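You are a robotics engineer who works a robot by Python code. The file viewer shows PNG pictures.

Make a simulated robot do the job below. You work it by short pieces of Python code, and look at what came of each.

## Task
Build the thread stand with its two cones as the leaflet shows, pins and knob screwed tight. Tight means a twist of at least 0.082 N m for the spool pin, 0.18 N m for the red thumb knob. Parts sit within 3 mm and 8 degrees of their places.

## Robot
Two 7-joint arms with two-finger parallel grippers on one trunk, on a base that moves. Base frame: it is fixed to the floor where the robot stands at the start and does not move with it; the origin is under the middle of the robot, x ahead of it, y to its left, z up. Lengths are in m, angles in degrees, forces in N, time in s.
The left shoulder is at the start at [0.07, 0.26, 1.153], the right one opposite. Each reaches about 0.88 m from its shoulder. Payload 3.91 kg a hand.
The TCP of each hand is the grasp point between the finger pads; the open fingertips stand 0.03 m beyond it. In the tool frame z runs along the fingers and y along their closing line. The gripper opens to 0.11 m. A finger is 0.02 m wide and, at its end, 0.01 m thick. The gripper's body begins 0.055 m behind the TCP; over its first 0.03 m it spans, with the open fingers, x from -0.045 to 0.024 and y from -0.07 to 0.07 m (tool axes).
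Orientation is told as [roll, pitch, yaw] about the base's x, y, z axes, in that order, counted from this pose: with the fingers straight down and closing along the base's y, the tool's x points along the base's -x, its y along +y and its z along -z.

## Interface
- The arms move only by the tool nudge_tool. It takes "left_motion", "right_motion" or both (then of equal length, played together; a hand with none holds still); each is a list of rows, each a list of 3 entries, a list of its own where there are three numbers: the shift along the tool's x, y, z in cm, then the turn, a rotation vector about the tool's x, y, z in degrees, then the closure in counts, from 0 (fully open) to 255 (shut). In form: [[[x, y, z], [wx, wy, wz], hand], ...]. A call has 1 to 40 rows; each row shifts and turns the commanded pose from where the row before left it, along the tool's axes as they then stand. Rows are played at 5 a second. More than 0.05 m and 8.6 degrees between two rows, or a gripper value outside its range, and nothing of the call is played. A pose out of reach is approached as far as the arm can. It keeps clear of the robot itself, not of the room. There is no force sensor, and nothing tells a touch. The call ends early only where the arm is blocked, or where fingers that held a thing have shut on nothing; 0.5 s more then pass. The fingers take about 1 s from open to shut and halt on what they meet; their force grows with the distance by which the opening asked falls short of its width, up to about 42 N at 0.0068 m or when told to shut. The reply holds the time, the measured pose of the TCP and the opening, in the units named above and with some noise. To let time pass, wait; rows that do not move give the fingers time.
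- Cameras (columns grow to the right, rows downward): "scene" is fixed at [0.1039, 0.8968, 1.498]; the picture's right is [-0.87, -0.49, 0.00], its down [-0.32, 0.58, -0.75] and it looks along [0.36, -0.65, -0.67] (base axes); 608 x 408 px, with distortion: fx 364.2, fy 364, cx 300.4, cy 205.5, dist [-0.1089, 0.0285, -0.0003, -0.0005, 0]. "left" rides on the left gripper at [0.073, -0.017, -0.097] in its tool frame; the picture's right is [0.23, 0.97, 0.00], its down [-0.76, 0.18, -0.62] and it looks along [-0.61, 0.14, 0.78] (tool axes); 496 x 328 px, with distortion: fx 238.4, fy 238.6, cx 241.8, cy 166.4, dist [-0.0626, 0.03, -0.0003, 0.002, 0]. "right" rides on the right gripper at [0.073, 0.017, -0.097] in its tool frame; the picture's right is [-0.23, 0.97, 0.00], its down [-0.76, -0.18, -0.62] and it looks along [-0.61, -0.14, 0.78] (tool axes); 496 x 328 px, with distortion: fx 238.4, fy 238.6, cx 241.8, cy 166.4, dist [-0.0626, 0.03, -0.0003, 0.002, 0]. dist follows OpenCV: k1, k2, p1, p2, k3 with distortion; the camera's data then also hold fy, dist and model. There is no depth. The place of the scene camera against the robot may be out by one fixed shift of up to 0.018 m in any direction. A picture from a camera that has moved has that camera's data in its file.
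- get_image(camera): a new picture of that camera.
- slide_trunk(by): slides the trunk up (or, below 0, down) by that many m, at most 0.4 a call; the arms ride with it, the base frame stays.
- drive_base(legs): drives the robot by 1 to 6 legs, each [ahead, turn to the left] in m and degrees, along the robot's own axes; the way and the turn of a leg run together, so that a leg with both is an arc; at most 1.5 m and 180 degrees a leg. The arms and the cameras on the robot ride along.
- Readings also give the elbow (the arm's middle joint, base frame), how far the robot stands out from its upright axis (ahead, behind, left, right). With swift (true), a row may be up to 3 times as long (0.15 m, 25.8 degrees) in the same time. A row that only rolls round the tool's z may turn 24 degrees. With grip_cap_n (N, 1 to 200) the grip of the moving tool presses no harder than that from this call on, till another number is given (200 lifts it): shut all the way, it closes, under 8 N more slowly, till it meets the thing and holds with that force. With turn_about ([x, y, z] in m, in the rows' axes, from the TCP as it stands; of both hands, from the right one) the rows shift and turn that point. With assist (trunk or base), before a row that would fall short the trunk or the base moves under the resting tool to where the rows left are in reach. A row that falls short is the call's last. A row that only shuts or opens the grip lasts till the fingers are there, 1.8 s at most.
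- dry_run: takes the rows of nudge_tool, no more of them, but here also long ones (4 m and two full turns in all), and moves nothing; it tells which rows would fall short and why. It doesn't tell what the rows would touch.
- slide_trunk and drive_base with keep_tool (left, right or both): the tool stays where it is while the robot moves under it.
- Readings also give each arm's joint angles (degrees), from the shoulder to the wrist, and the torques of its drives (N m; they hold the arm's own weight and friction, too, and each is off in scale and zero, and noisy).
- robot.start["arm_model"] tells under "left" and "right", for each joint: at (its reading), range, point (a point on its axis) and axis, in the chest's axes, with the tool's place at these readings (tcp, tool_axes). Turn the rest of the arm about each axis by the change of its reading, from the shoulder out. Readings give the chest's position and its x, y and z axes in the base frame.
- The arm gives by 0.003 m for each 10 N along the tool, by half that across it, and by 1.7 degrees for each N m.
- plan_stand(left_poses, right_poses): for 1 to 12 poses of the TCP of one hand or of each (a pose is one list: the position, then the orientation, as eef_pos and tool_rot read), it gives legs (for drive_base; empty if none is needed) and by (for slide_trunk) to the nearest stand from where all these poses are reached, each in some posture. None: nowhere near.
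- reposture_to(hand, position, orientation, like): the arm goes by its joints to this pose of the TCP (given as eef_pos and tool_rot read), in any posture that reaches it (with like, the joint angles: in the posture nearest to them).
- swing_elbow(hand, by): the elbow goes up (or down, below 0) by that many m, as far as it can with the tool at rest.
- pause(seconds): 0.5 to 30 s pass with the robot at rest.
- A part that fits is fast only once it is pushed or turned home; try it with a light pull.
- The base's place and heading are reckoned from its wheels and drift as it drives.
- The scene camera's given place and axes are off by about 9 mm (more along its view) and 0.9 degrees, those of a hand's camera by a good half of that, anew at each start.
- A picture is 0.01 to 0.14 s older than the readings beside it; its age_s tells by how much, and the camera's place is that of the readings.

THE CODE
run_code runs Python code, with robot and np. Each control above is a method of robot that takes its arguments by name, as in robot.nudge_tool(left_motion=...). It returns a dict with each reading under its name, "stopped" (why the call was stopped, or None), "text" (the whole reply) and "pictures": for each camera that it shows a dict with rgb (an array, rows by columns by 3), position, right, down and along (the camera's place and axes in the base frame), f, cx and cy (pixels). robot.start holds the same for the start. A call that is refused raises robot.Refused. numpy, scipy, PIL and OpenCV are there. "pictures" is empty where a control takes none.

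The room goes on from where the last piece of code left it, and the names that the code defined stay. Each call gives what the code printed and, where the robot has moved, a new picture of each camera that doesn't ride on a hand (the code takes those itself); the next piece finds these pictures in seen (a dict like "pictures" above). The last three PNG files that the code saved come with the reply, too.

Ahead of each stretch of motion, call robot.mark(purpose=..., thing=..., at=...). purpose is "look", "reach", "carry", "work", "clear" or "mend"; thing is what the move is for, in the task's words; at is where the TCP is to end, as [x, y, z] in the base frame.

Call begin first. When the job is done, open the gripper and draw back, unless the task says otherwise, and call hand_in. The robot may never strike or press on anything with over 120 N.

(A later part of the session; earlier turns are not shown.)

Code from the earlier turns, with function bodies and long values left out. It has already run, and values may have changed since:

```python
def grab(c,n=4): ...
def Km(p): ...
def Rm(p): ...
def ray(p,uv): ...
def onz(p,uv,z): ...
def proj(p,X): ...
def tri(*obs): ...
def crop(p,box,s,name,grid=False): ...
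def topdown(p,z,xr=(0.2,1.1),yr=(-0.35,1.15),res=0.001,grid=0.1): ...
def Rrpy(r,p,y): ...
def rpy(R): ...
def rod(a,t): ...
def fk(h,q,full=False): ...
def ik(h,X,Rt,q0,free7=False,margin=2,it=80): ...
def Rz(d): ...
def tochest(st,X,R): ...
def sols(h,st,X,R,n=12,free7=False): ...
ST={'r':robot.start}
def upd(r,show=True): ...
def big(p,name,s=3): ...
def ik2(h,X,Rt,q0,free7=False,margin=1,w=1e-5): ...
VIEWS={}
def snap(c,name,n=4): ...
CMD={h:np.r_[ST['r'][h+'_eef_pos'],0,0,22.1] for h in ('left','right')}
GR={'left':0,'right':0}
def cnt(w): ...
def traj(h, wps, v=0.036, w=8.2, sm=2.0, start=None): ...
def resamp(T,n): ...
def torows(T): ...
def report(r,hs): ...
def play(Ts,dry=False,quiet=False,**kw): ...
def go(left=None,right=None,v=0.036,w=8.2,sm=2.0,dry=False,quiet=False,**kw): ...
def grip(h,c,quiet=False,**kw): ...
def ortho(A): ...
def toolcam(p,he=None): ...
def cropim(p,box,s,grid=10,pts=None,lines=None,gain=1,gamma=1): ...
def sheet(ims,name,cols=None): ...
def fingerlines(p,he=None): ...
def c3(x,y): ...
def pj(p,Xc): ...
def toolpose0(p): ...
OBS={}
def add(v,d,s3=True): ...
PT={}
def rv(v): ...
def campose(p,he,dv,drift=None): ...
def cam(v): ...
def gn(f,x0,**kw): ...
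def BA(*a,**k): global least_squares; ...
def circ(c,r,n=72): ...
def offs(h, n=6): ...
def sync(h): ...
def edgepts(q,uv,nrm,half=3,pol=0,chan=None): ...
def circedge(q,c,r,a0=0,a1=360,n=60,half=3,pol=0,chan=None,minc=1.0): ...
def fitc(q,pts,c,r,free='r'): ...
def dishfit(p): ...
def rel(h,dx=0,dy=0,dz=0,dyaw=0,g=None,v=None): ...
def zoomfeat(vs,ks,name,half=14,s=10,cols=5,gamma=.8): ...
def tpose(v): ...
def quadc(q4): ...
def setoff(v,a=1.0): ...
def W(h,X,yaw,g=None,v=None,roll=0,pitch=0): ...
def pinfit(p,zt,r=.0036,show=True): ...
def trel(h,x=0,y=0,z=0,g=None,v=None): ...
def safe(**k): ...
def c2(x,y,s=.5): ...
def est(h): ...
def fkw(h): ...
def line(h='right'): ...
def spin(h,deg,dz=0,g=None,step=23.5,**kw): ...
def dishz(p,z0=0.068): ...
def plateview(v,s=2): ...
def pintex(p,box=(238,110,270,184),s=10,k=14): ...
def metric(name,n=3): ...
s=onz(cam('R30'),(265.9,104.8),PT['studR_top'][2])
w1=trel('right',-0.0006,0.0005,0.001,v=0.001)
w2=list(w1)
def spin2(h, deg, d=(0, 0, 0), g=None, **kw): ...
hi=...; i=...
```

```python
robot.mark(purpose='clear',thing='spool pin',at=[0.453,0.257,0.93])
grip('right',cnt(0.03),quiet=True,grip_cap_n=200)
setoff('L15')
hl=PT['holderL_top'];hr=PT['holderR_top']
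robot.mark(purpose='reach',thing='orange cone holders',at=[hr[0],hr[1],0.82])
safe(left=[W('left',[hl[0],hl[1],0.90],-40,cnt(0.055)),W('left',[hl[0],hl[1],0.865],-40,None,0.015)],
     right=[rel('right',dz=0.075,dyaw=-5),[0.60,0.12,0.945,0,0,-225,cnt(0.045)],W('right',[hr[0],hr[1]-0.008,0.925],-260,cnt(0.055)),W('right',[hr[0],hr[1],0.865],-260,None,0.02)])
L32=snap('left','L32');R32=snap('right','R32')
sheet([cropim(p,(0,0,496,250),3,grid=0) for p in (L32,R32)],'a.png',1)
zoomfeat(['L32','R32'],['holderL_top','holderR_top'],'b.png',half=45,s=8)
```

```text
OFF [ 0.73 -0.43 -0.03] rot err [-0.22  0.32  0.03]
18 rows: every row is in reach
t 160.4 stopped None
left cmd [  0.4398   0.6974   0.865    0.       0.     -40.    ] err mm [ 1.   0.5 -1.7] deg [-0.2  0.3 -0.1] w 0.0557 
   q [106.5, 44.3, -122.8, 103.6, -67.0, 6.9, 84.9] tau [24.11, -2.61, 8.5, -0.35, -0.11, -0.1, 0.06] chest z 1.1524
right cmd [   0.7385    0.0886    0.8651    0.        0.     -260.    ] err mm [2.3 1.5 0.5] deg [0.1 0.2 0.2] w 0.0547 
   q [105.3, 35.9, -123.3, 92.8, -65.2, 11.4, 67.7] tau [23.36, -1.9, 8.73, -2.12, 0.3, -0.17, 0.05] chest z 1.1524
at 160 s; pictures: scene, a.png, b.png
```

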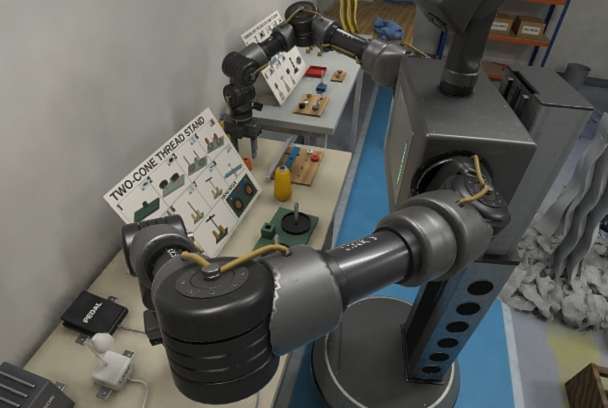

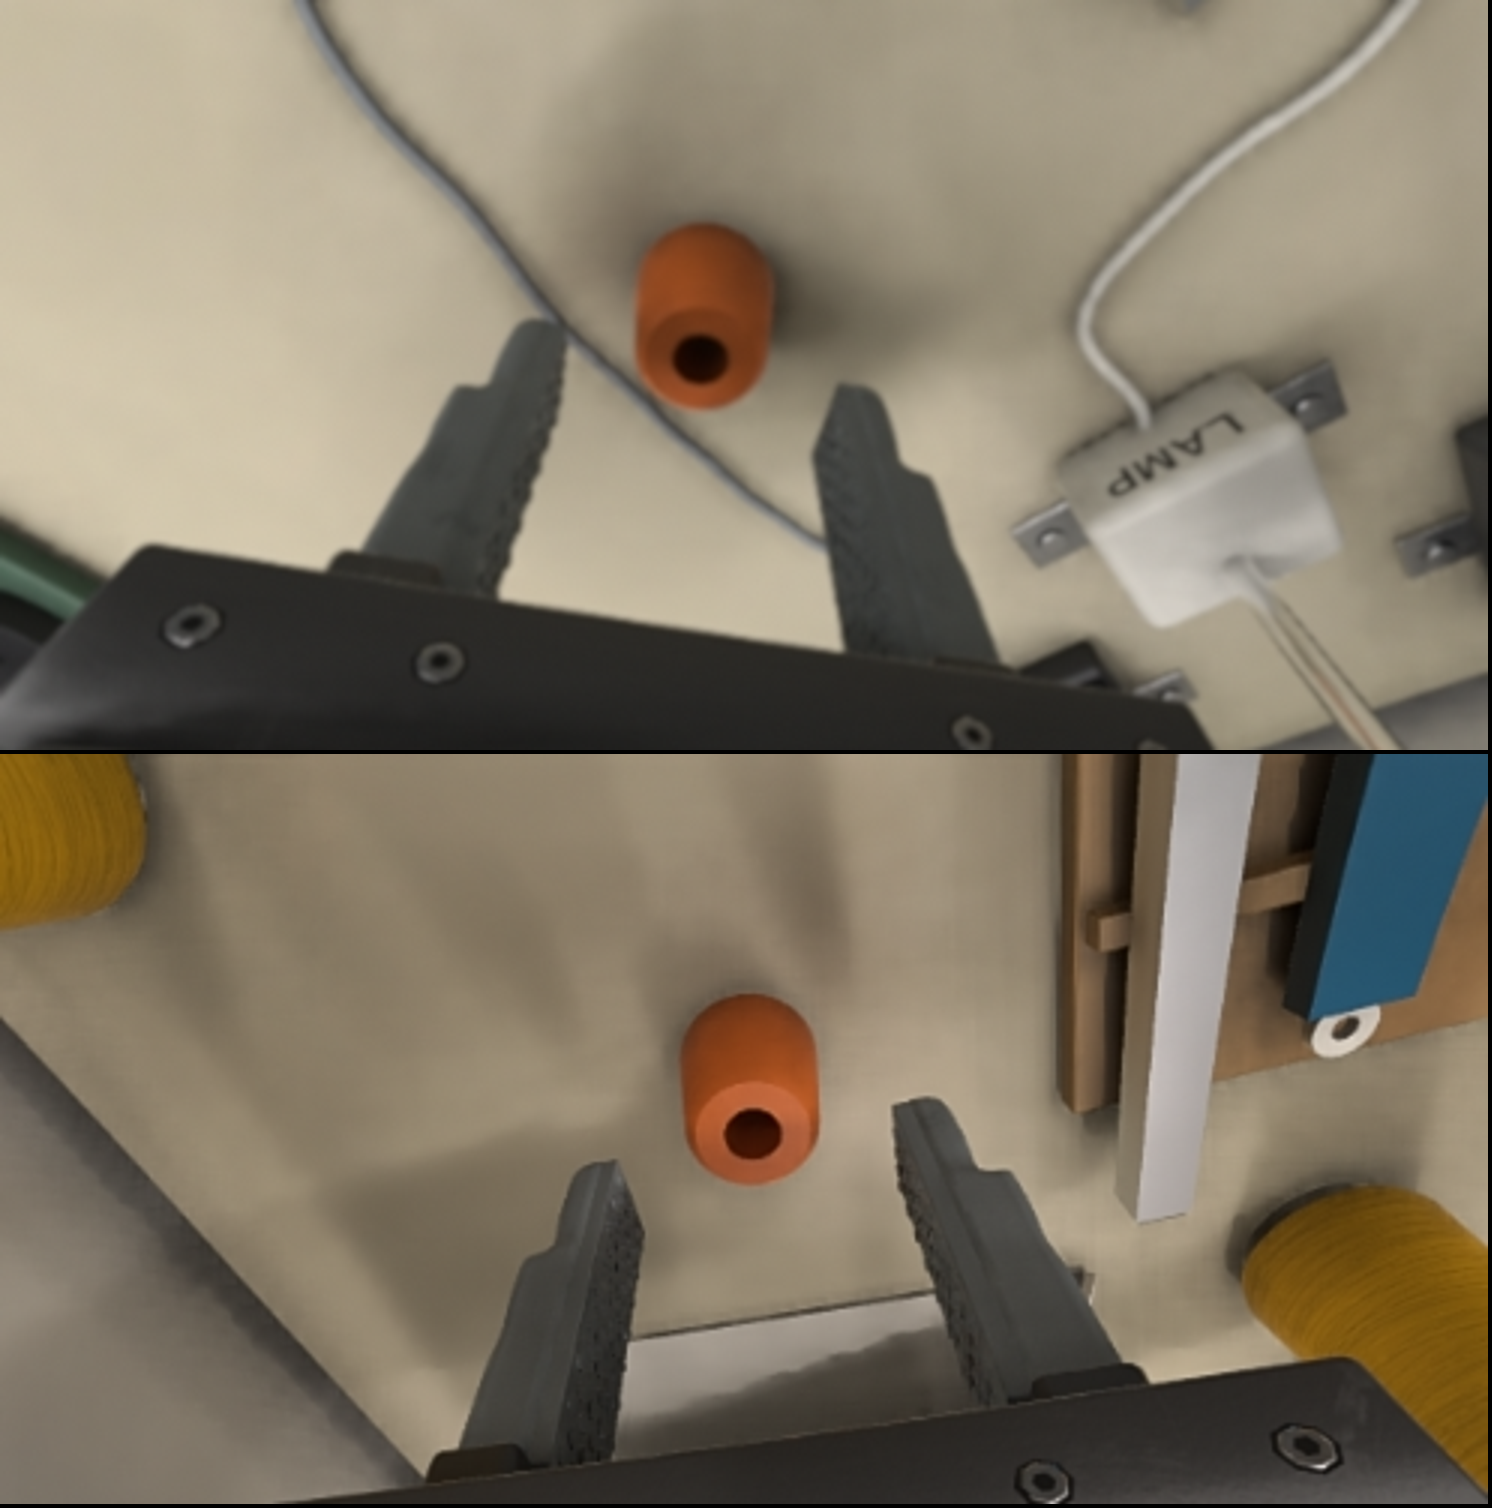

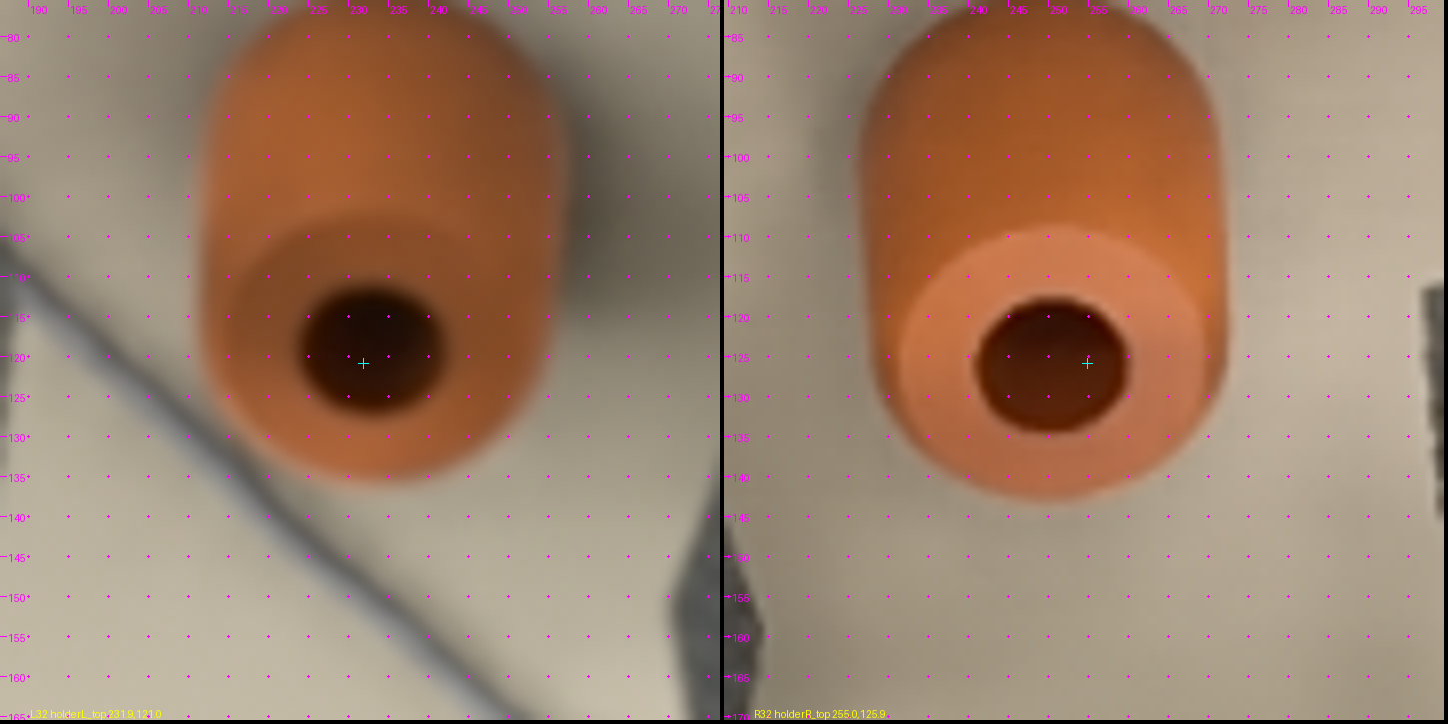

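```python
add('L32',dict(holderL_top=(233.1,119.5,.3)),False);add('L32',dict(lampscrew=(1049,539,.8)))
add('R32',dict(holderR_top=(250.6,126.3,.25)),False);add('R32',dict(eyeL=(1346,273,.8)))
BA(show=['holderL_top','holderR_top','eyeL']);setoff('L32');setoff('R32')
hl=PT['holderL_top'];hr=PT['holderR_top']
def borefit(p,z,r=.0064,free='r',pol=1,c0=(0,0),half=4):
    q=toolcam(p);c=np.array([c0[0],c0[1],z])
    for it in range(4):
        x,e=fitc(q,circedge(q,c,r,0,360,n=40,half=max(2,half-it),pol=pol),c,r,free);c[:2]=x[:2]
        if free=='z':c[2]=x[2]
        else:r=x[2]
    print(p['cam'],'circle in tool mm',np.round(c*1e3,2),'r %.2f'%(r*1e3),round(e,2));return c
borefit(L32,tpose('L32')[0][2]-hl[2]);borefit(R32,tpose('R32')[0][2]-hr[2])
go(left=[W('left',[hl[0],hl[1],0.818],-40,cnt(0.046))],right=[W('right',[hr[0],hr[1],0.818],-260,cnt(0.046))],v=0.015,quiet=True)
def grip2(c,**kw): return play({h:np.array([np.r_[CMD[h],GR[h]],np.r_[CMD[h],c]]) for h in CMD},**kw)
grip2(255)
L33=snap('left','L33',2);R33=snap('right','R33',2);borefit(L33,-.0007);borefit(R33,-.0007)
robot.mark(purpose='carry',thing='orange cone holders',at=[0.4346,0.3854,0.835])
go(left=[rel('left',dz=0.006)],right=[rel('right',dz=0.006)],v=0.006)
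L34=snap('left','L34',2);R34=snap('right','R34',2);borefit(L34,-.0007);borefit(R34,-.0007)
sheet([cropim(p,(180,80,320,220),5,gamma=.7,grid=20) for p in (L33,R33,L34,R34)],'a.png',2)
```

```text
rms 0.5275541239418676 HE L [ 3.4  5.1 -4.8 -4.1 -1.8 -0.3] R [ 5.8 -6.4 -0.1 -0.2  3.9 -6.6] sd [0.2 0.2 0.5 1.1 1.6 1.4 0.2 0.2 0.5 0.8 1.2 0.9] geo [ 0.0095  0.0301  0.0231 -0.063   0.0249  0.0453] drift [ 0.0013 -0.0002 -0.0008]
eyeL [0.6024 0.0762 0.8026] [0.3 0.3 0.8]
holderR_top [0.7406 0.0901 0.8176] [0.5 0.3 0.7]
holderL_top [0.4406 0.6974 0.8176] [0.4 0.4 0.7]
  res L0 holderR_top [1.8 1.2]
OFF [ 0.71  0.05 -1.29] rot err [-0.18  0.24 -0.14]
OFF [ 1.18  1.36 -0.55] rot err [0.07 0.21 0.17]
left circle in tool mm [-0.13  0.28 46.11] r 6.28 0.06
right circle in tool mm [ 0.04 -1.22 46.97] r 6.52 0.06
t 163.2 stopped None
left cmd [  0.4399   0.6973   0.8193   0.       0.     -40.    ] err mm [ 0.6 -0.  -0.7] deg [-0.1 -0.2 -0.2] w 0.0337 
   q [101.5, 43.4, -124.9, 101.6, -61.9, 2.9, 84.1] tau [24.38, -2.07, 8.17, -0.12, -0.11, -0.12, 0.06] chest z 1.1524
right cmd [   0.7394    0.0887    0.8186    0.       -0.     -260.    ] err mm [1.3 1.8 0.4] deg [0.1 0.2 0.2] w 0.034 
   q [99.7, 35.1, -123.8, 90.0, -61.9, 8.2, 66.4] tau [25.14, -0.77, 8.36, -1.98, 0.24, -0.08, -0.03] chest z 1.1524
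left circle in tool mm [ 0.72  0.03 -0.7 ] r 6.31 0.0
right circle in tool mm [ 0.26 -0.13 -0.7 ] r 6.49 0.05
t 164.4 stopped None
left cmd [  0.4399   0.6973   0.8253   0.       0.     -40.    ] err mm [ 0.7 -0.  -1.6] deg [-0.1 -0.2 -0.2] w 0.0337 
   q [102.2, 43.5, -124.7, 101.9, -62.6, 3.4, 84.2] tau [24.65, -1.86, 8.29, -0.13, -0.23, -0.05, 0.05] chest z 1.1524
right cmd [   0.7394    0.0887    0.8246    0.       -0.     -260.    ] err mm [2.1 1.6 0.6] deg [0.1 0.2 0.2] w 0.034 
   q [100.3, 35.2, -123.5, 90.1, -62.4, 8.6, 66.5] tau [24.35, -1.22, 8.34, -1.89, 0.23, -0.08, -0.03] chest z 1.1524
left circle in tool mm [ 0.71  0.04 -0.7 ] r 6.31 0.04
right circle in tool mm [ 0.26 -0.13 -0.7 ] r 6.49 0.05
at 164 s; pictures: scene, a.png
```

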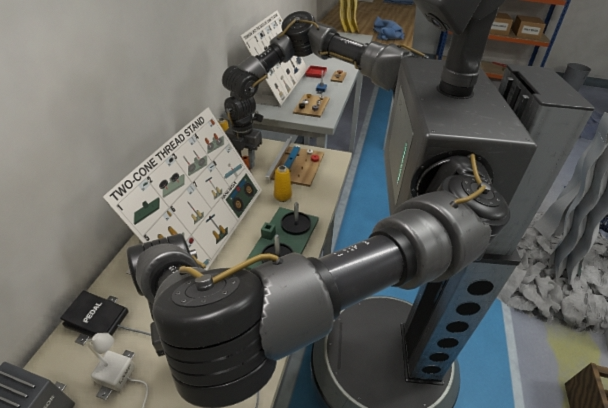

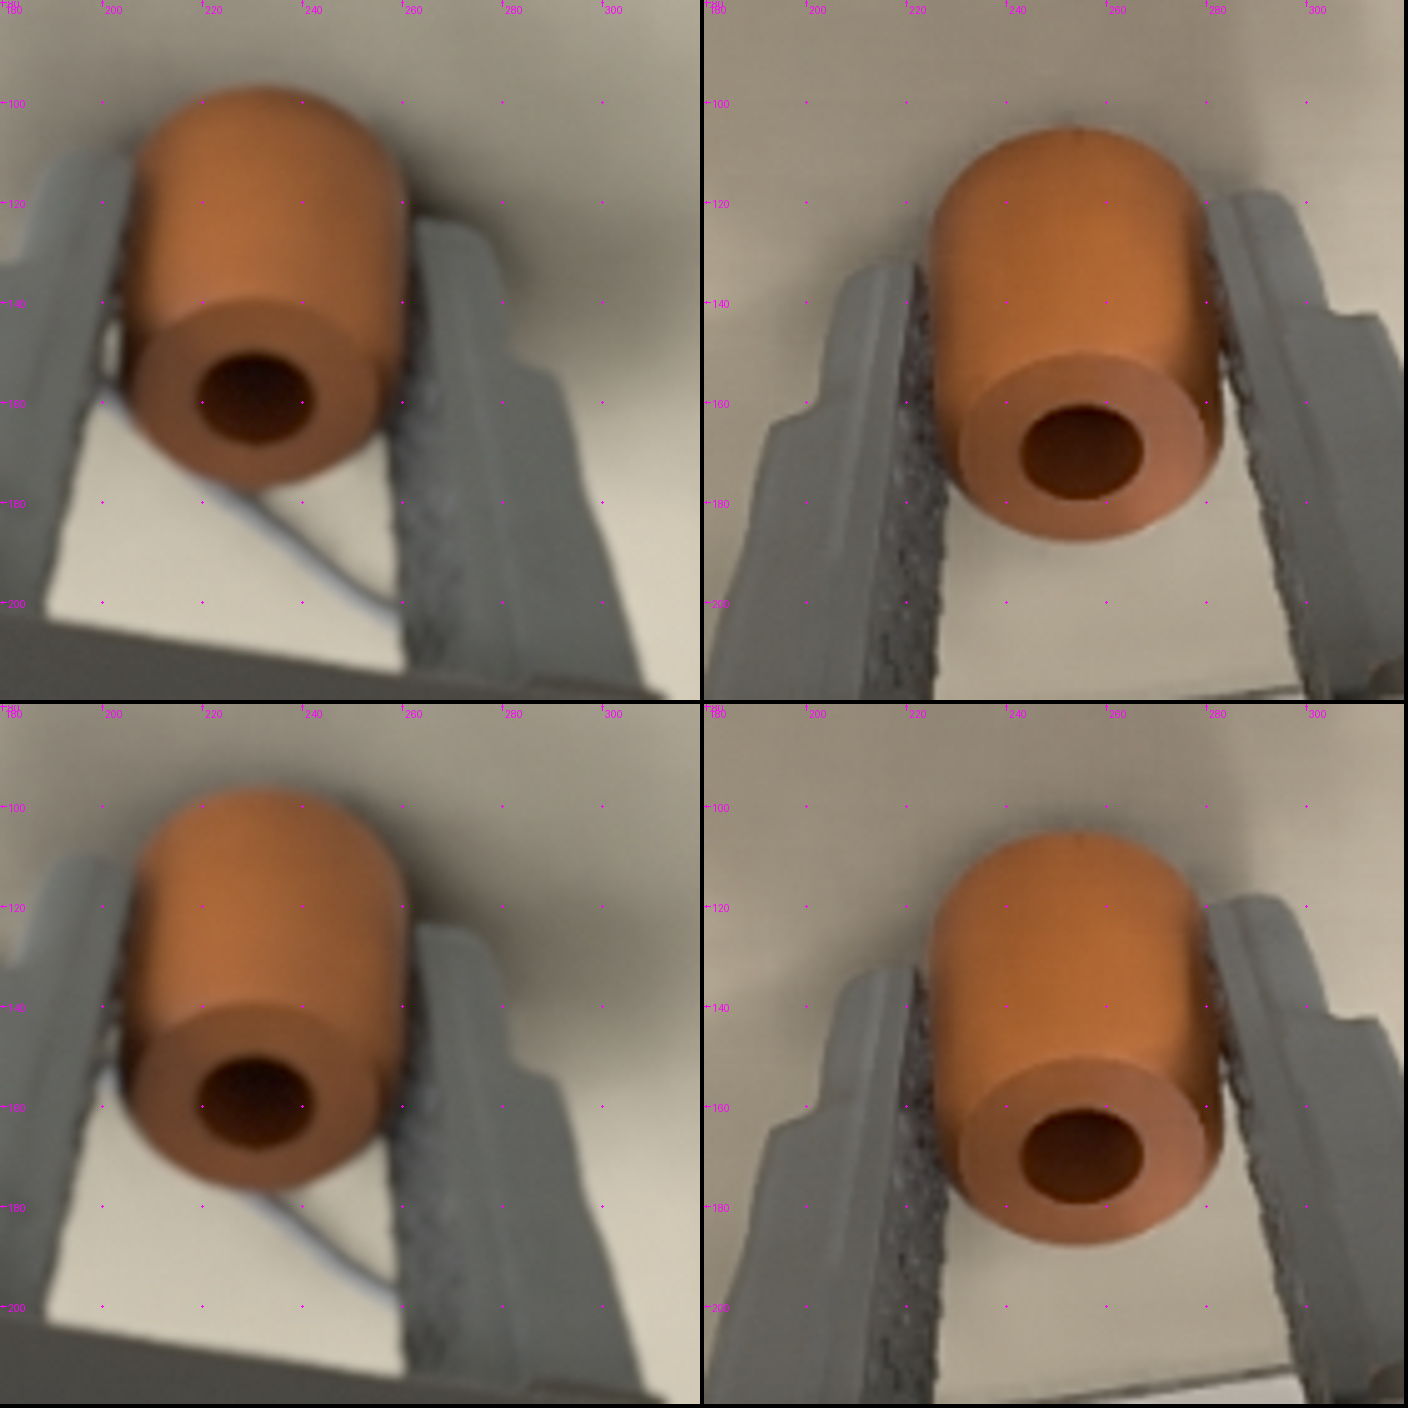

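```python
sl=PT['studL_top'].copy();sr=PT['studR_top'].copy()
safe(left=[rel('left',dz=0.085,dy=-0.01),W('left',[sl[0],sl[1]+0.04,0.93],-40),W('left',[sl[0],sl[1],0.93],-40,None,0.02),W('left',[sl[0],sl[1],0.921],-40,None,0.008)],
     right=[rel('right',dz=0.10,dy=-0.008,dx=-0.01),[0.62,0.11,0.95,0,0,-255],W('right',[0.49,0.185,0.95],-250)])
L35=snap('left','L35');R35=snap('right','R35');borefit(L35,-.0007);borefit(R35,-.0007)
def standlines(v,zs=((0.8035,.042),(0.8735,.0036),(0.7945,.006))):
    q=cam(v);Ls=[]
    for s_ in (sl,sr):
        for z,r_ in zs:
            X=circ([s_[0],s_[1],z],r_);Xc=(X-q['position'])@Rm(q).T
            if (np.linalg.norm(Xc[:,:2],axis=1)<1.6*Xc[:,2]).all():Ls.append(proj(q,X))
    return Ls
sheet([cropim(VIEWS[v],(40,0,440,230),4,grid=0,gamma=.6,lines=standlines(v)) for v in ('L35','R35')],'a.png',1)
```

```text
15 rows: every row is in reach
t 167.9 stopped None
left cmd [  0.4339   0.3854   0.9223   0.       0.     -40.    ] err mm [0.7 1.2 0.9] deg [-0.2  0.1  0. ] w 0.0337 
   q [109.2, 8.4, -106.2, 125.3, -68.1, 8.2, 143.5] tau [23.54, 1.13, 7.8, -0.43, -0.09, -0.08, 0.05] chest z 1.1547
right cmd [   0.4888    0.1836    0.9506    0.       -0.     -250.    ] err mm [ 3.7  2.2 -0.6] deg [-0.   0.1 -0. ] w 0.034 
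   q [114.9, 19.4, -106.8, 138.0, -67.2, 9.9, 119.3] tau [19.59, 0.78, 7.32, -2.12, 0.33, -0.01, -0.02] chest z 1.1547
left circle in tool mm [ 0.69  0.04 -0.7 ] r 6.31 0.01
right circle in tool mm [ 0.22 -0.13 -0.7 ] r 6.49 0.0
at 168 s; pictures: scene, a.png
```

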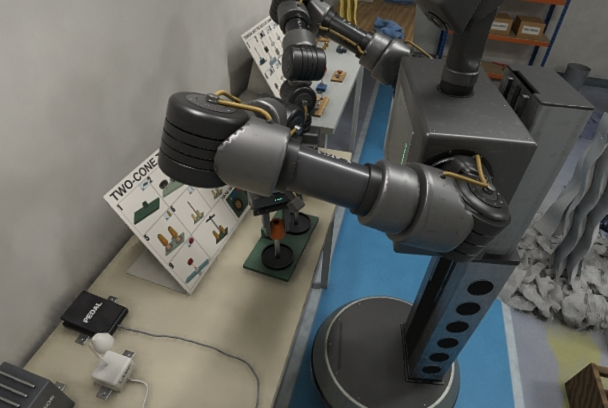

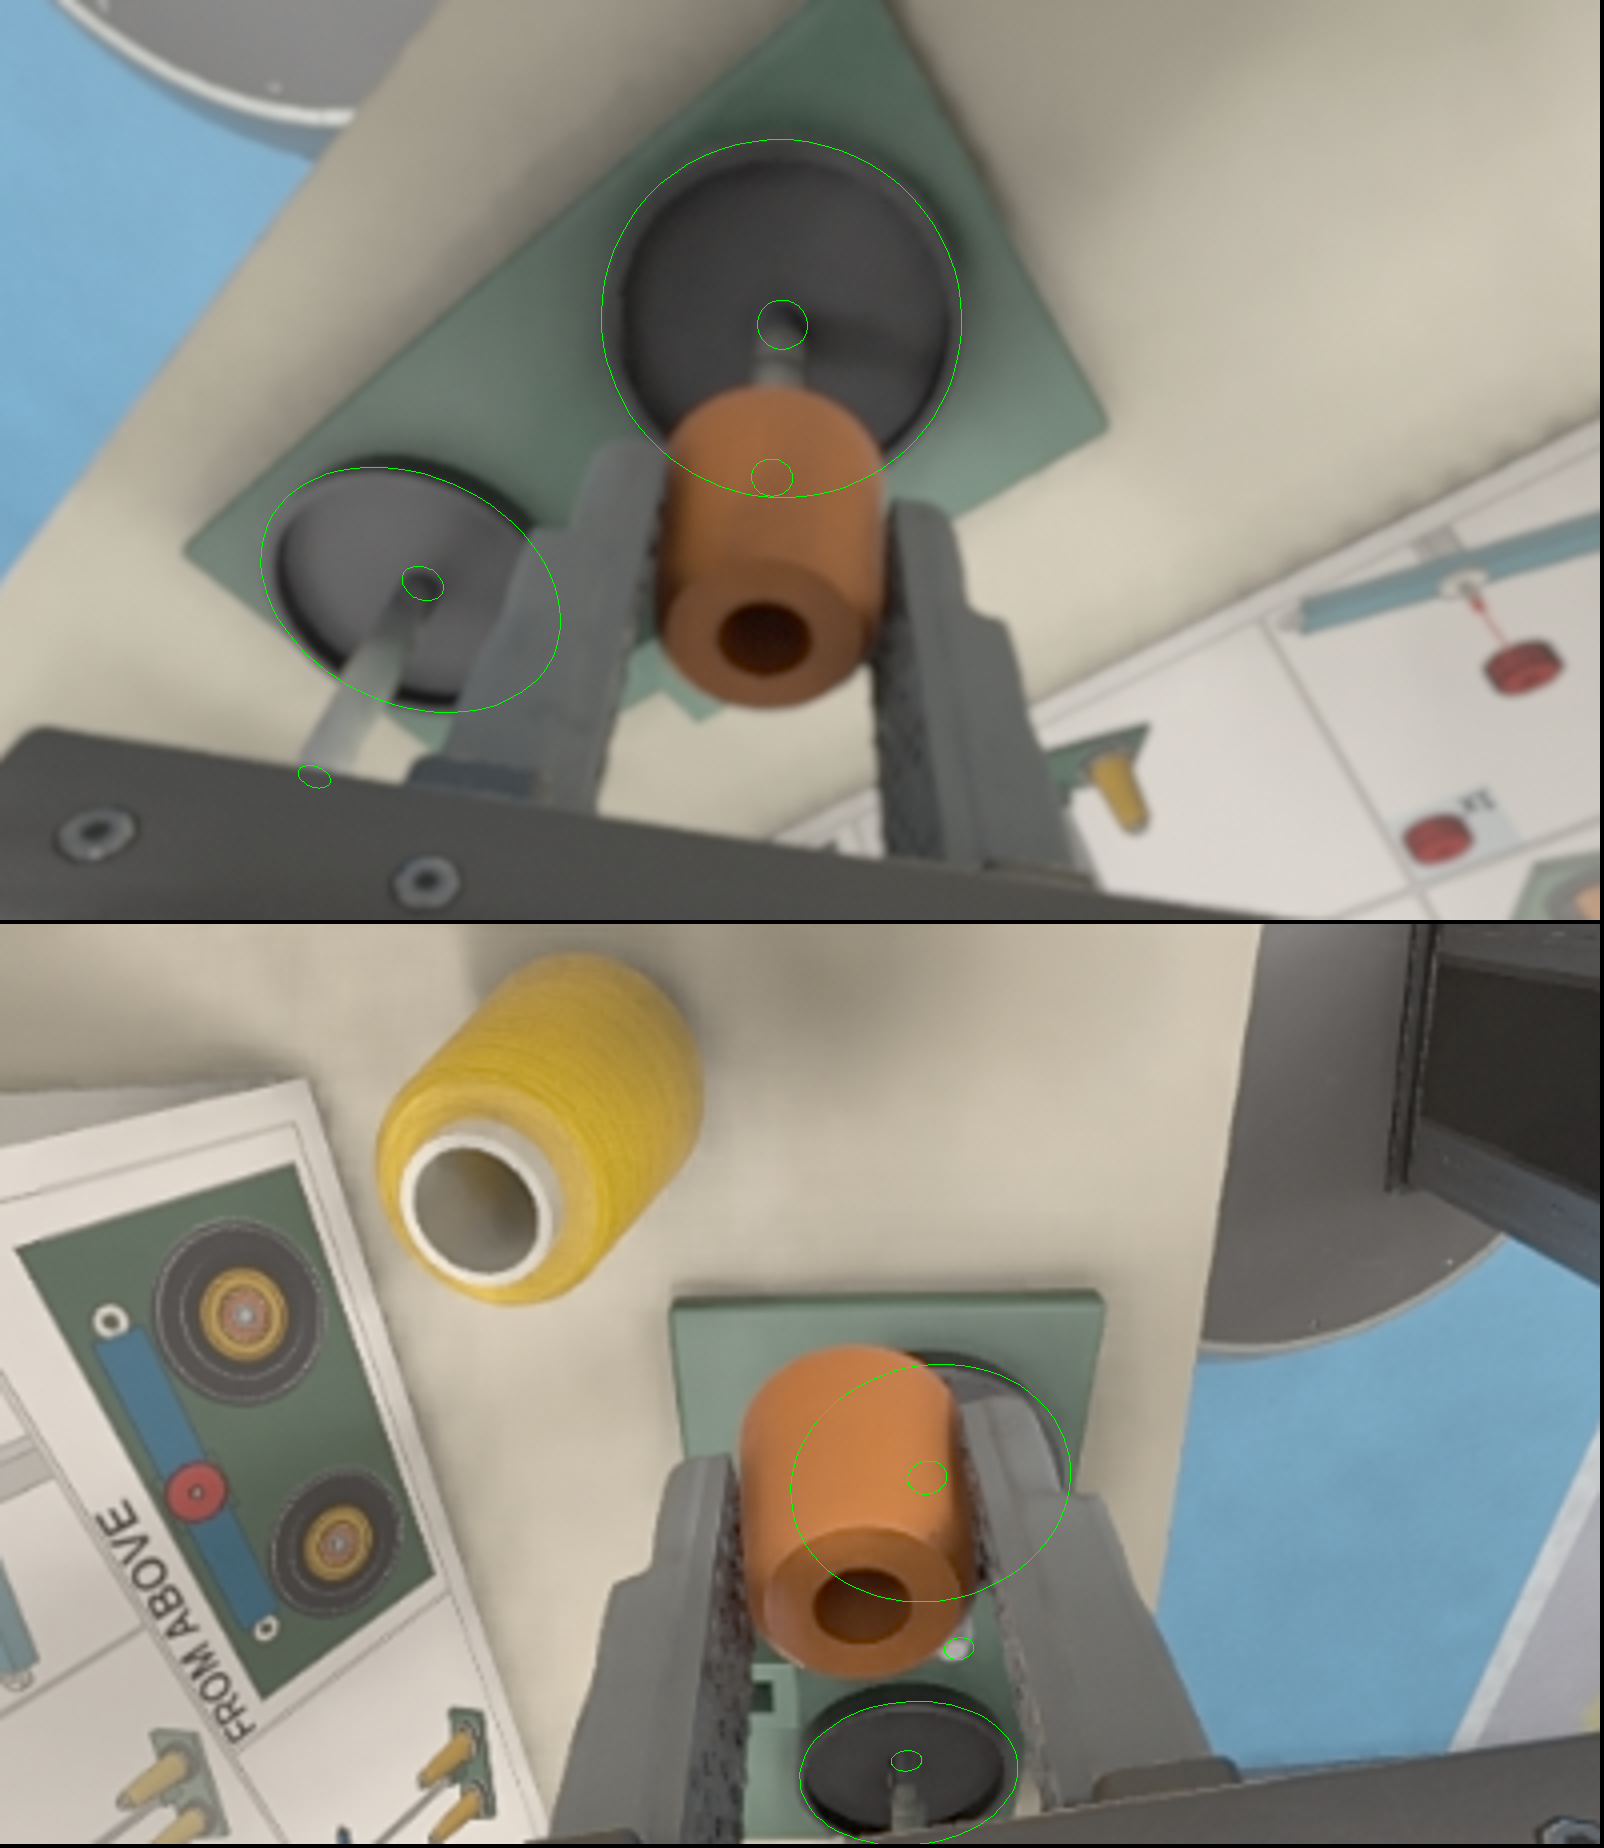

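```python
add('R35',dict(cone_top=(40+476/4-.5,(1210-924)/4-.5,.6),lf_cone=(40+244/4-.5,(1315-924)/4-.5),lf_knob=(40+196/4-.5,(1493-924)/4-.5),lf_eye=(40+110/4-.5,(1321-924)/4-.5),leaf_BR=(40+306/4-.5,(1078-924)/4-.5,.8)),False)
BA(show=['cone_top']);setoff('R35');setoff('L35',0.7)
d=Rrpy(0,0,-40)@[0.0004,0,0];t=sl-d
go(left=[W('left',[t[0],t[1],0.917],-40,None,0.004),W('left',[t[0],t[1],0.902],-40,None,0.004)],quiet=True);line('left')
c=borefit(snap('left','L36',2),-.0007)
if abs(c[0]-0.0007)<0.002 and est('left')[2]<0.9045:
    go(left=[W('left',[t[0],t[1],0.845],-40,None,0.012),W('left',[t[0],t[1],0.8335],-40,None,0.004)],quiet=True);line('left')
L37=snap('left','L37',3);borefit(L37,-.0007)
sheet([cropim(VIEWS[v],(150,40,330,230),4,grid=0,gamma=.6) for v in ('L36','L37')],'a.png')
```

```text
rms 0.5289285052498232 HE L [ 3.4  5.1 -4.8 -4.1 -1.7 -0.4] R [ 5.7 -6.4 -0.1 -0.3  4.  -6.6] sd [0.2 0.2 0.5 1.1 1.6 1.4 0.2 0.2 0.5 0.7 1.2 0.9] geo [ 0.0095  0.0301  0.0231 -0.063   0.0249  0.0454] drift [ 0.0015 -0.0002 -0.0007]
cone_top [0.5552 0.159  0.8901] [0.4 0.3 0.7]
  res L0 holderR_top [1.8 1.2]
OFF [ 2.26  1.21 -1.12] rot err [-0.04  0.12 -0.05]
OFF [ 0.09  0.7  -0.21] rot err [-0.15  0.17 -0.06]
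t 169.6 cmd z 0.9022 yaw -40.0 est [0.4361 0.3849 0.9015] dev mm [ 1.2 -0.2 -0.5] fk dev [-0.8  0.6  1. ] rot [-0.3, 0.0, -40.0] w 0.0337 q7 142.8 tau [22.78, 0.21, 7.37, -0.9, -0.24, -0.16, 0.02]
left circle in tool mm [ 0.68  0.04 -0.7 ] r 6.31 0.06
t 171.7 cmd z 0.8337 yaw -40.0 est [0.4352 0.3842 0.8359] dev mm [ 0.2 -1.   2.4] fk dev [-0.4 -0.5  2.9] rot [-0.1, 0.0, -40.0] w 0.0337 q7 139.9 tau [20.73, -0.4, 5.91, 0.81, 0.15, -0.17, 0.11]
left circle in tool mm [ 1.33  0.04 -0.7 ] r 8.18 0.3
at 172 s; pictures: scene, a.png
```

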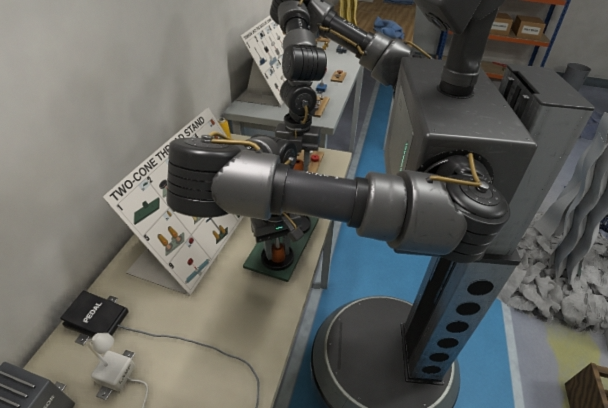

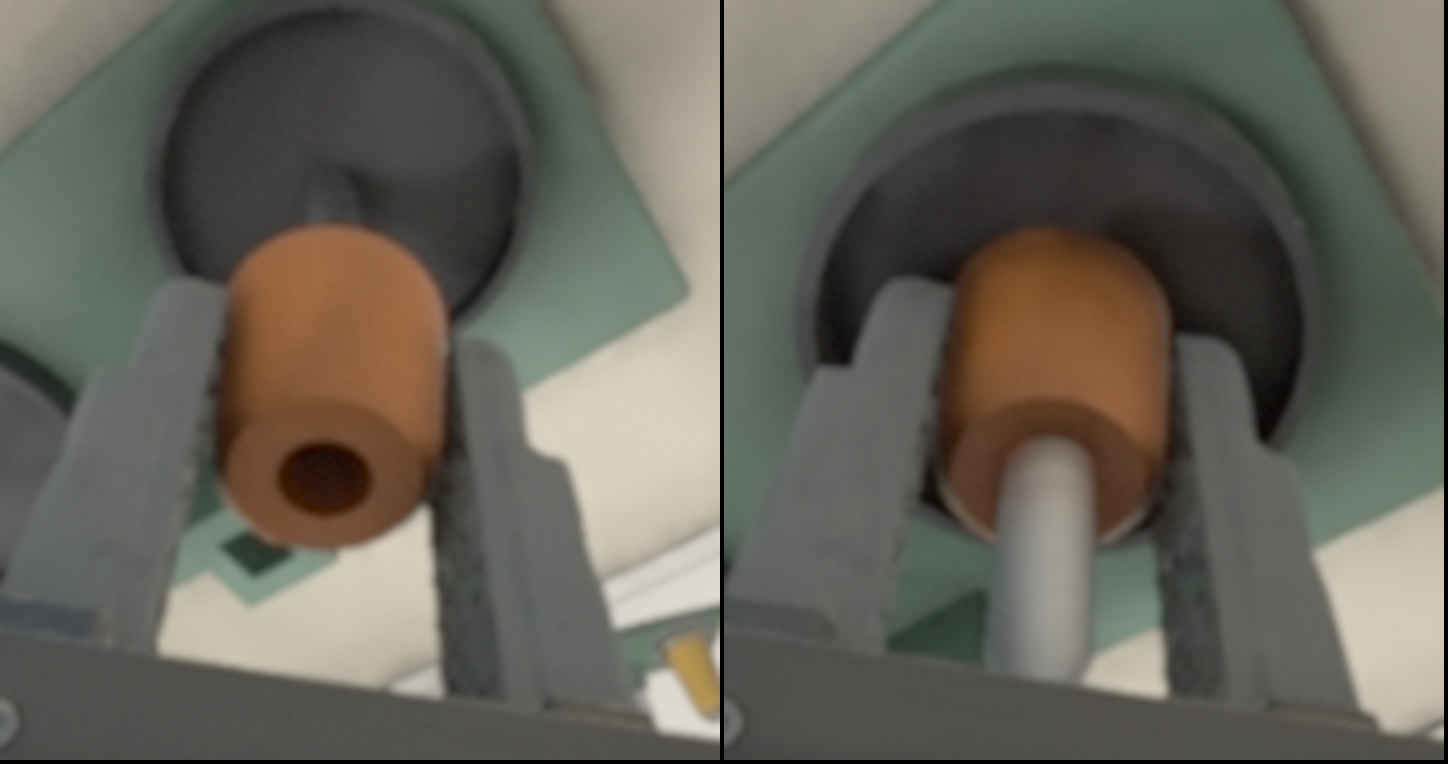

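```python
robot.mark(purpose='clear',thing='orange cone holder',at=[0.46,0.60,0.98])
go(left=[rel('left',dz=0.002,g=cnt(0.036))],sm=0.5,quiet=True)
grip('left',cnt(0.048),quiet=True)
safe(left=[rel('left',dz=0.09,dyaw=-5),[0.46,0.60,0.98,0,-20,-90,0]])
robot.mark(purpose='carry',thing='orange cone holder',at=[sr[0],sr[1],0.835])
safe(right=[W('right',[sr[0],sr[1],0.935],-230,None,0.025),W('right',[sr[0],sr[1],0.921],-230,None,0.008)])
L38=snap('left','L38');R38=snap('right','R38')
print(dishz(R38,.119))
sheet([cropim(VIEWS[v],(40,0,440,230),4,grid=0,gamma=.6,lines=standlines(v)) for v in ('L38','R38')],'a.png',1)
```

```text
11 rows: every row is in reach
t 176.1 stopped None
left cmd [  0.46   0.6    0.98   0.   -20.   -90.  ] err mm [ 1.5  1.4 -0. ] deg [-0.2  0.2  0.2] w 0.1074 
   q [115.0, 43.7, -114.0, 106.5, -64.7, 30.7, 44.1] tau [23.74, -3.51, 9.51, -1.45, 0.47, 0.02, 0.09] chest z 1.1525
8 rows: every row is in reach
t 178.1 stopped None
right cmd [   0.4506    0.2557    0.9221    0.       -0.     -230.    ] err mm [1.1 0.9 1. ] deg [ 0.2  0.1 -0. ] w 0.034 
   q [110.7, 5.2, -106.1, 130.7, -66.0, 6.6, 106.2] tau [19.25, 1.73, 7.54, -1.96, 0.2, -0.14, 0.0] chest z 1.1526
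(array([ -0.87,  -2.09, 120.64]), np.float64(0.18))
at 178 s; pictures: scene, a.png
```

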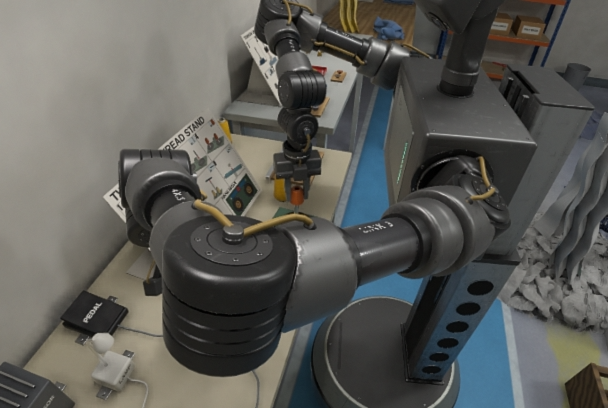

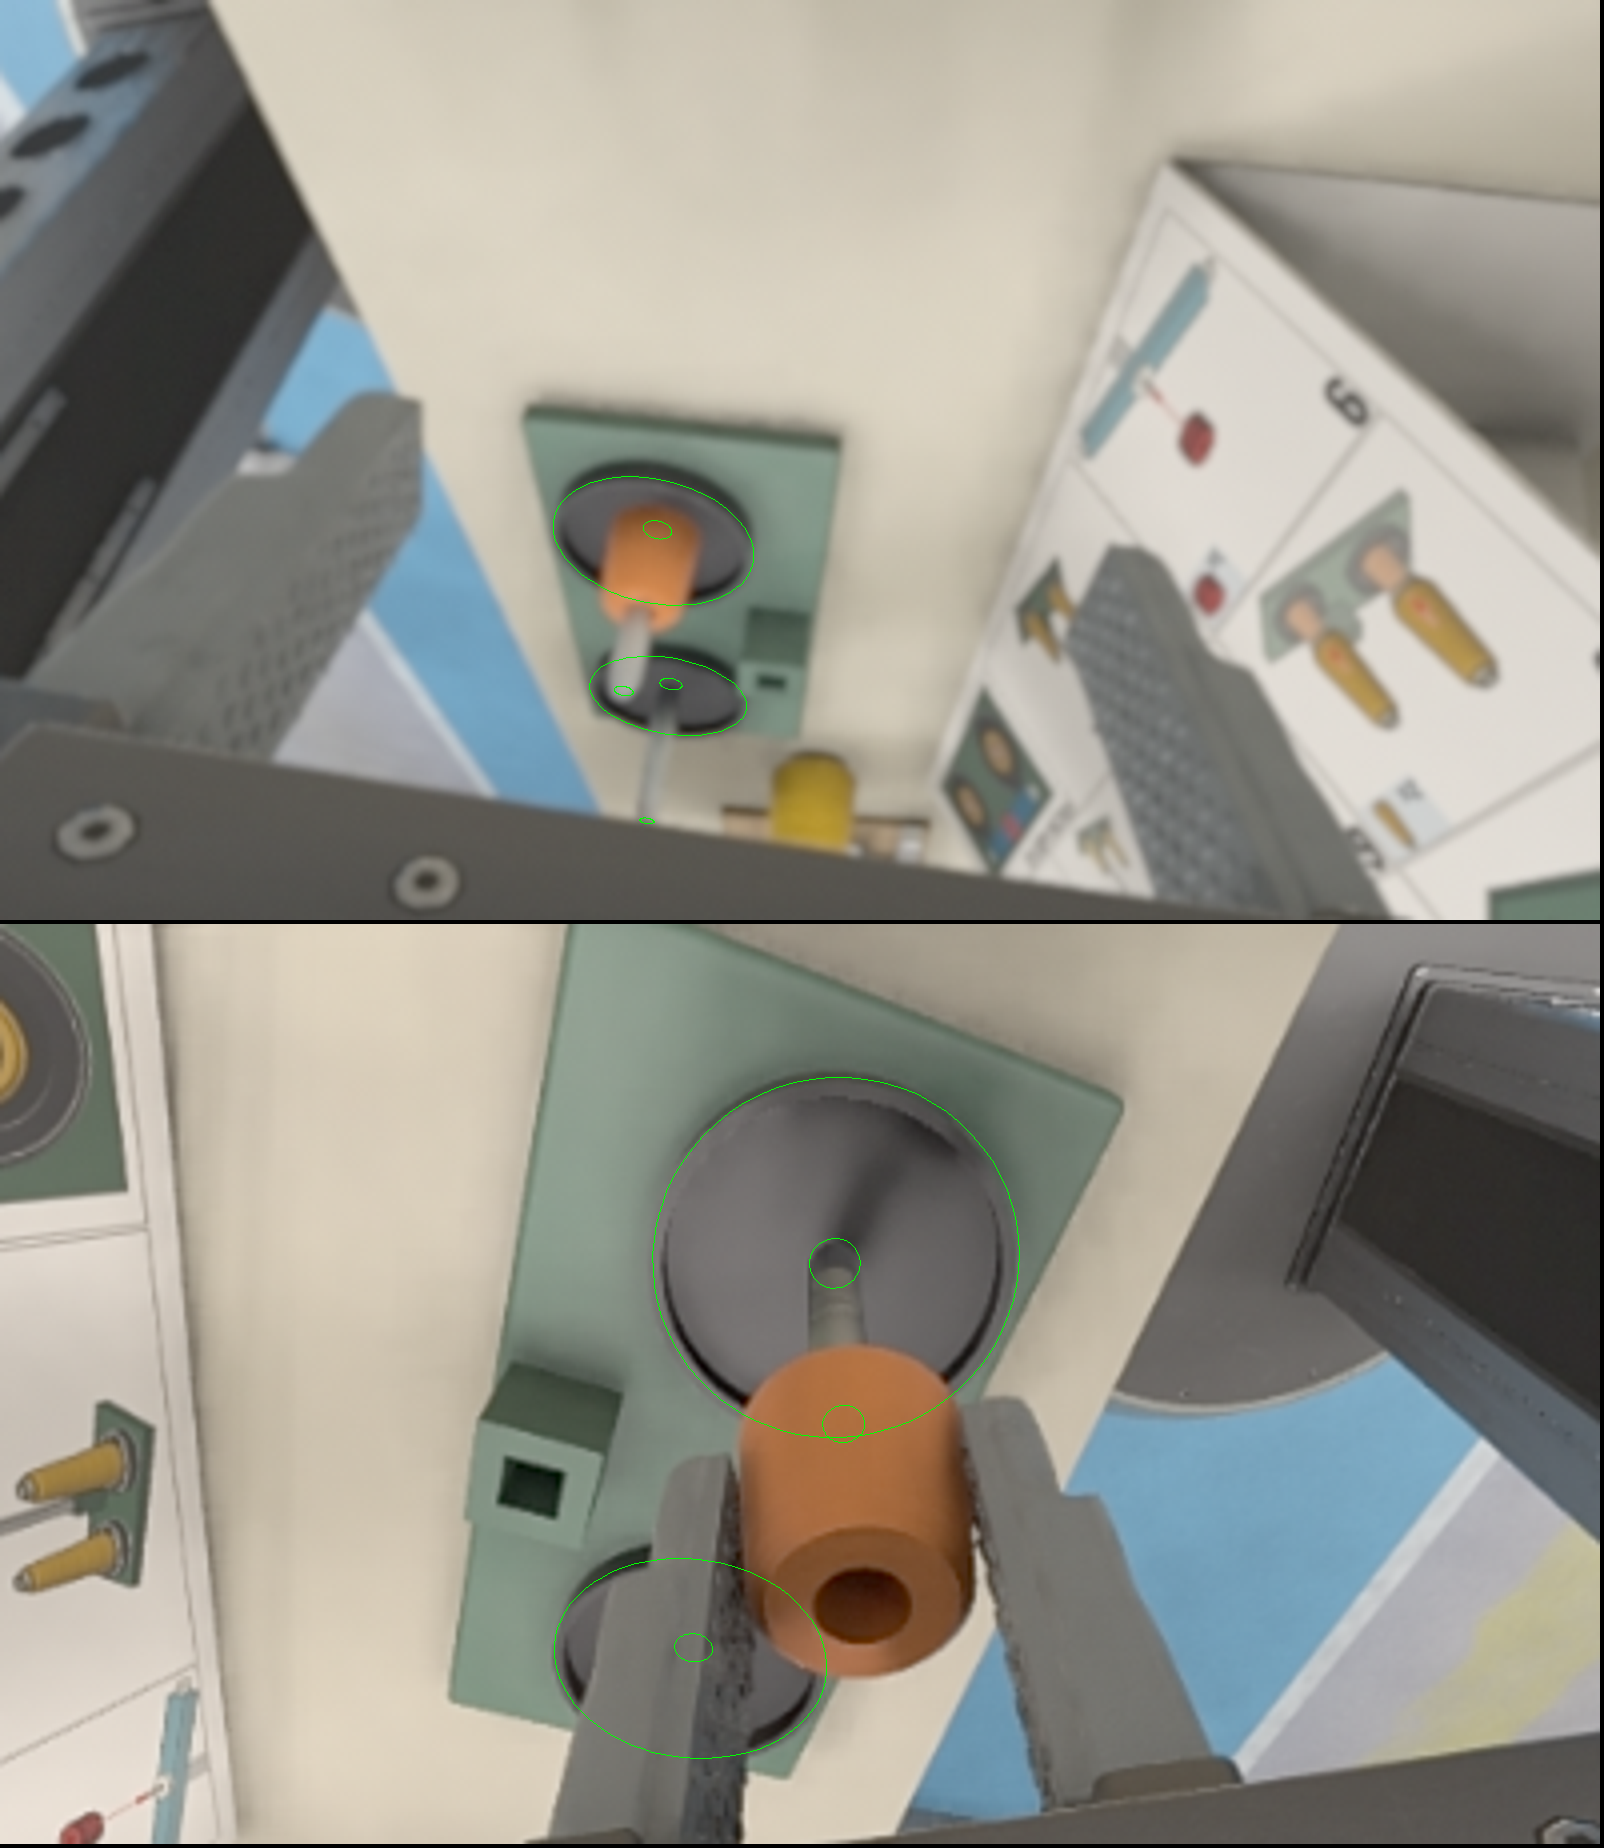

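```python
add('R38',dict(socket=(40+532/4-.5,(1487-924)/4-.5,.3)),False)
BA(show=['socket']);setoff('R38')
go(right=[W('right',[sr[0],sr[1],0.917],-230,None,0.003),W('right',[sr[0],sr[1],0.902],-230,None,0.004)],quiet=True);line()
c=borefit(snap('right','R39',2),-.0007)
assert abs(c[0])<0.002 and est('right')[2]<0.9045
go(right=[W('right',[sr[0],sr[1],0.845],-230,None,0.012),W('right',[sr[0],sr[1],0.8342],-230,None,0.004)],quiet=True);line()
R40=snap('right','R40',3);L40=snap('left','L40',3)
assert est('right')[2]<0.838
robot.mark(purpose='clear',thing='orange cone holder',at=[sr[0],sr[1],0.93])
go(right=[rel('right',dz=0.0015,g=cnt(0.036))],sm=0.5,quiet=True)
grip('right',cnt(0.048),quiet=True)
ct=PT['cone_top']
robot.mark(purpose='reach',thing='yellow cone',at=[ct[0],ct[1],0.875])
safe(right=[rel('right',dz=0.095),W('right',[ct[0],ct[1],0.937],-215,cnt(0.07))])
R41=snap('right','R41');L41=snap('left','L41',3)
sheet([cropim(R40,(150,40,330,230),4,grid=0,gamma=.6),cropim(L41,(150,80,280,220),6,grid=0,gamma=.7)],'a.png');big(R41,'b.png')
zc=tpose('R41')[0][2]-ct[2];c=borefit(R41,zc,r=.011,pol=1);c=borefit(R41,zc,r=.013,pol=-1,c0=c[:2],half=2)
```

```text
rms 0.5262676190013305 HE L [ 3.4  5.1 -4.8 -4.1 -1.7 -0.4] R [ 5.7 -6.4 -0.1 -0.4  4.1 -6.5] sd [0.2 0.2 0.5 1.1 1.6 1.4 0.2 0.2 0.5 0.7 1.2 0.9] geo [ 0.0095  0.0301  0.0231 -0.063   0.0249  0.0454] drift [ 0.0015 -0.0002 -0.0007]
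socket [0.4981 0.3291 0.8241] [0.3 0.3 0.7]
  res L0 holderR_top [1.8 1.2]
OFF [1.31 0.5  0.2 ] rot err [0.18 0.02 0.01]
t 179.9 cmd z 0.9018 yaw -230.0 est [0.4522 0.2575 0.9018] dev mm [-0.7  0.5 -0.2] fk dev [-0.8  0.3 -0.6] rot [-0.1, -0.2, 130.0] w 0.034 q7 105.4 tau [20.23, 1.69, 7.98, -1.06, 0.23, -0.14, 0.01]
right circle in tool mm [ 0.24 -0.09 -0.7 ] r 6.49 0.0
t 182.1 cmd z 0.8340 yaw -230.0 est [0.4527 0.2569 0.8364] dev mm [-0.2 -0.   2.2] fk dev [0.5 0.4 1.9] rot [-0.1, -0.1, 130.0] w 0.034 q7 102.0 tau [16.98, 0.67, 6.27, -0.6, 0.46, -0.31, -0.02]
9 rows: every row is in reach
t 186.0 stopped None
right cmd [   0.5539    0.1585    0.9368    0.        0.     -215.    ] err mm [0.6 0.2 0.3] deg [-0.   0.3  0. ] w 0.0691 
   q [114.0, 27.8, -112.6, 130.2, -68.1, 9.5, 67.1] tau [20.31, -0.73, 7.98, -1.28, 0.19, -0.08, 0.03] chest z 1.1524
right circle in tool mm [-1.22  0.11 47.54] r 10.10 0.06
right circle in tool mm [-1.39  0.13 47.54] r 12.13 0.13
at 186 s; pictures: scene, a.png, b.png
```

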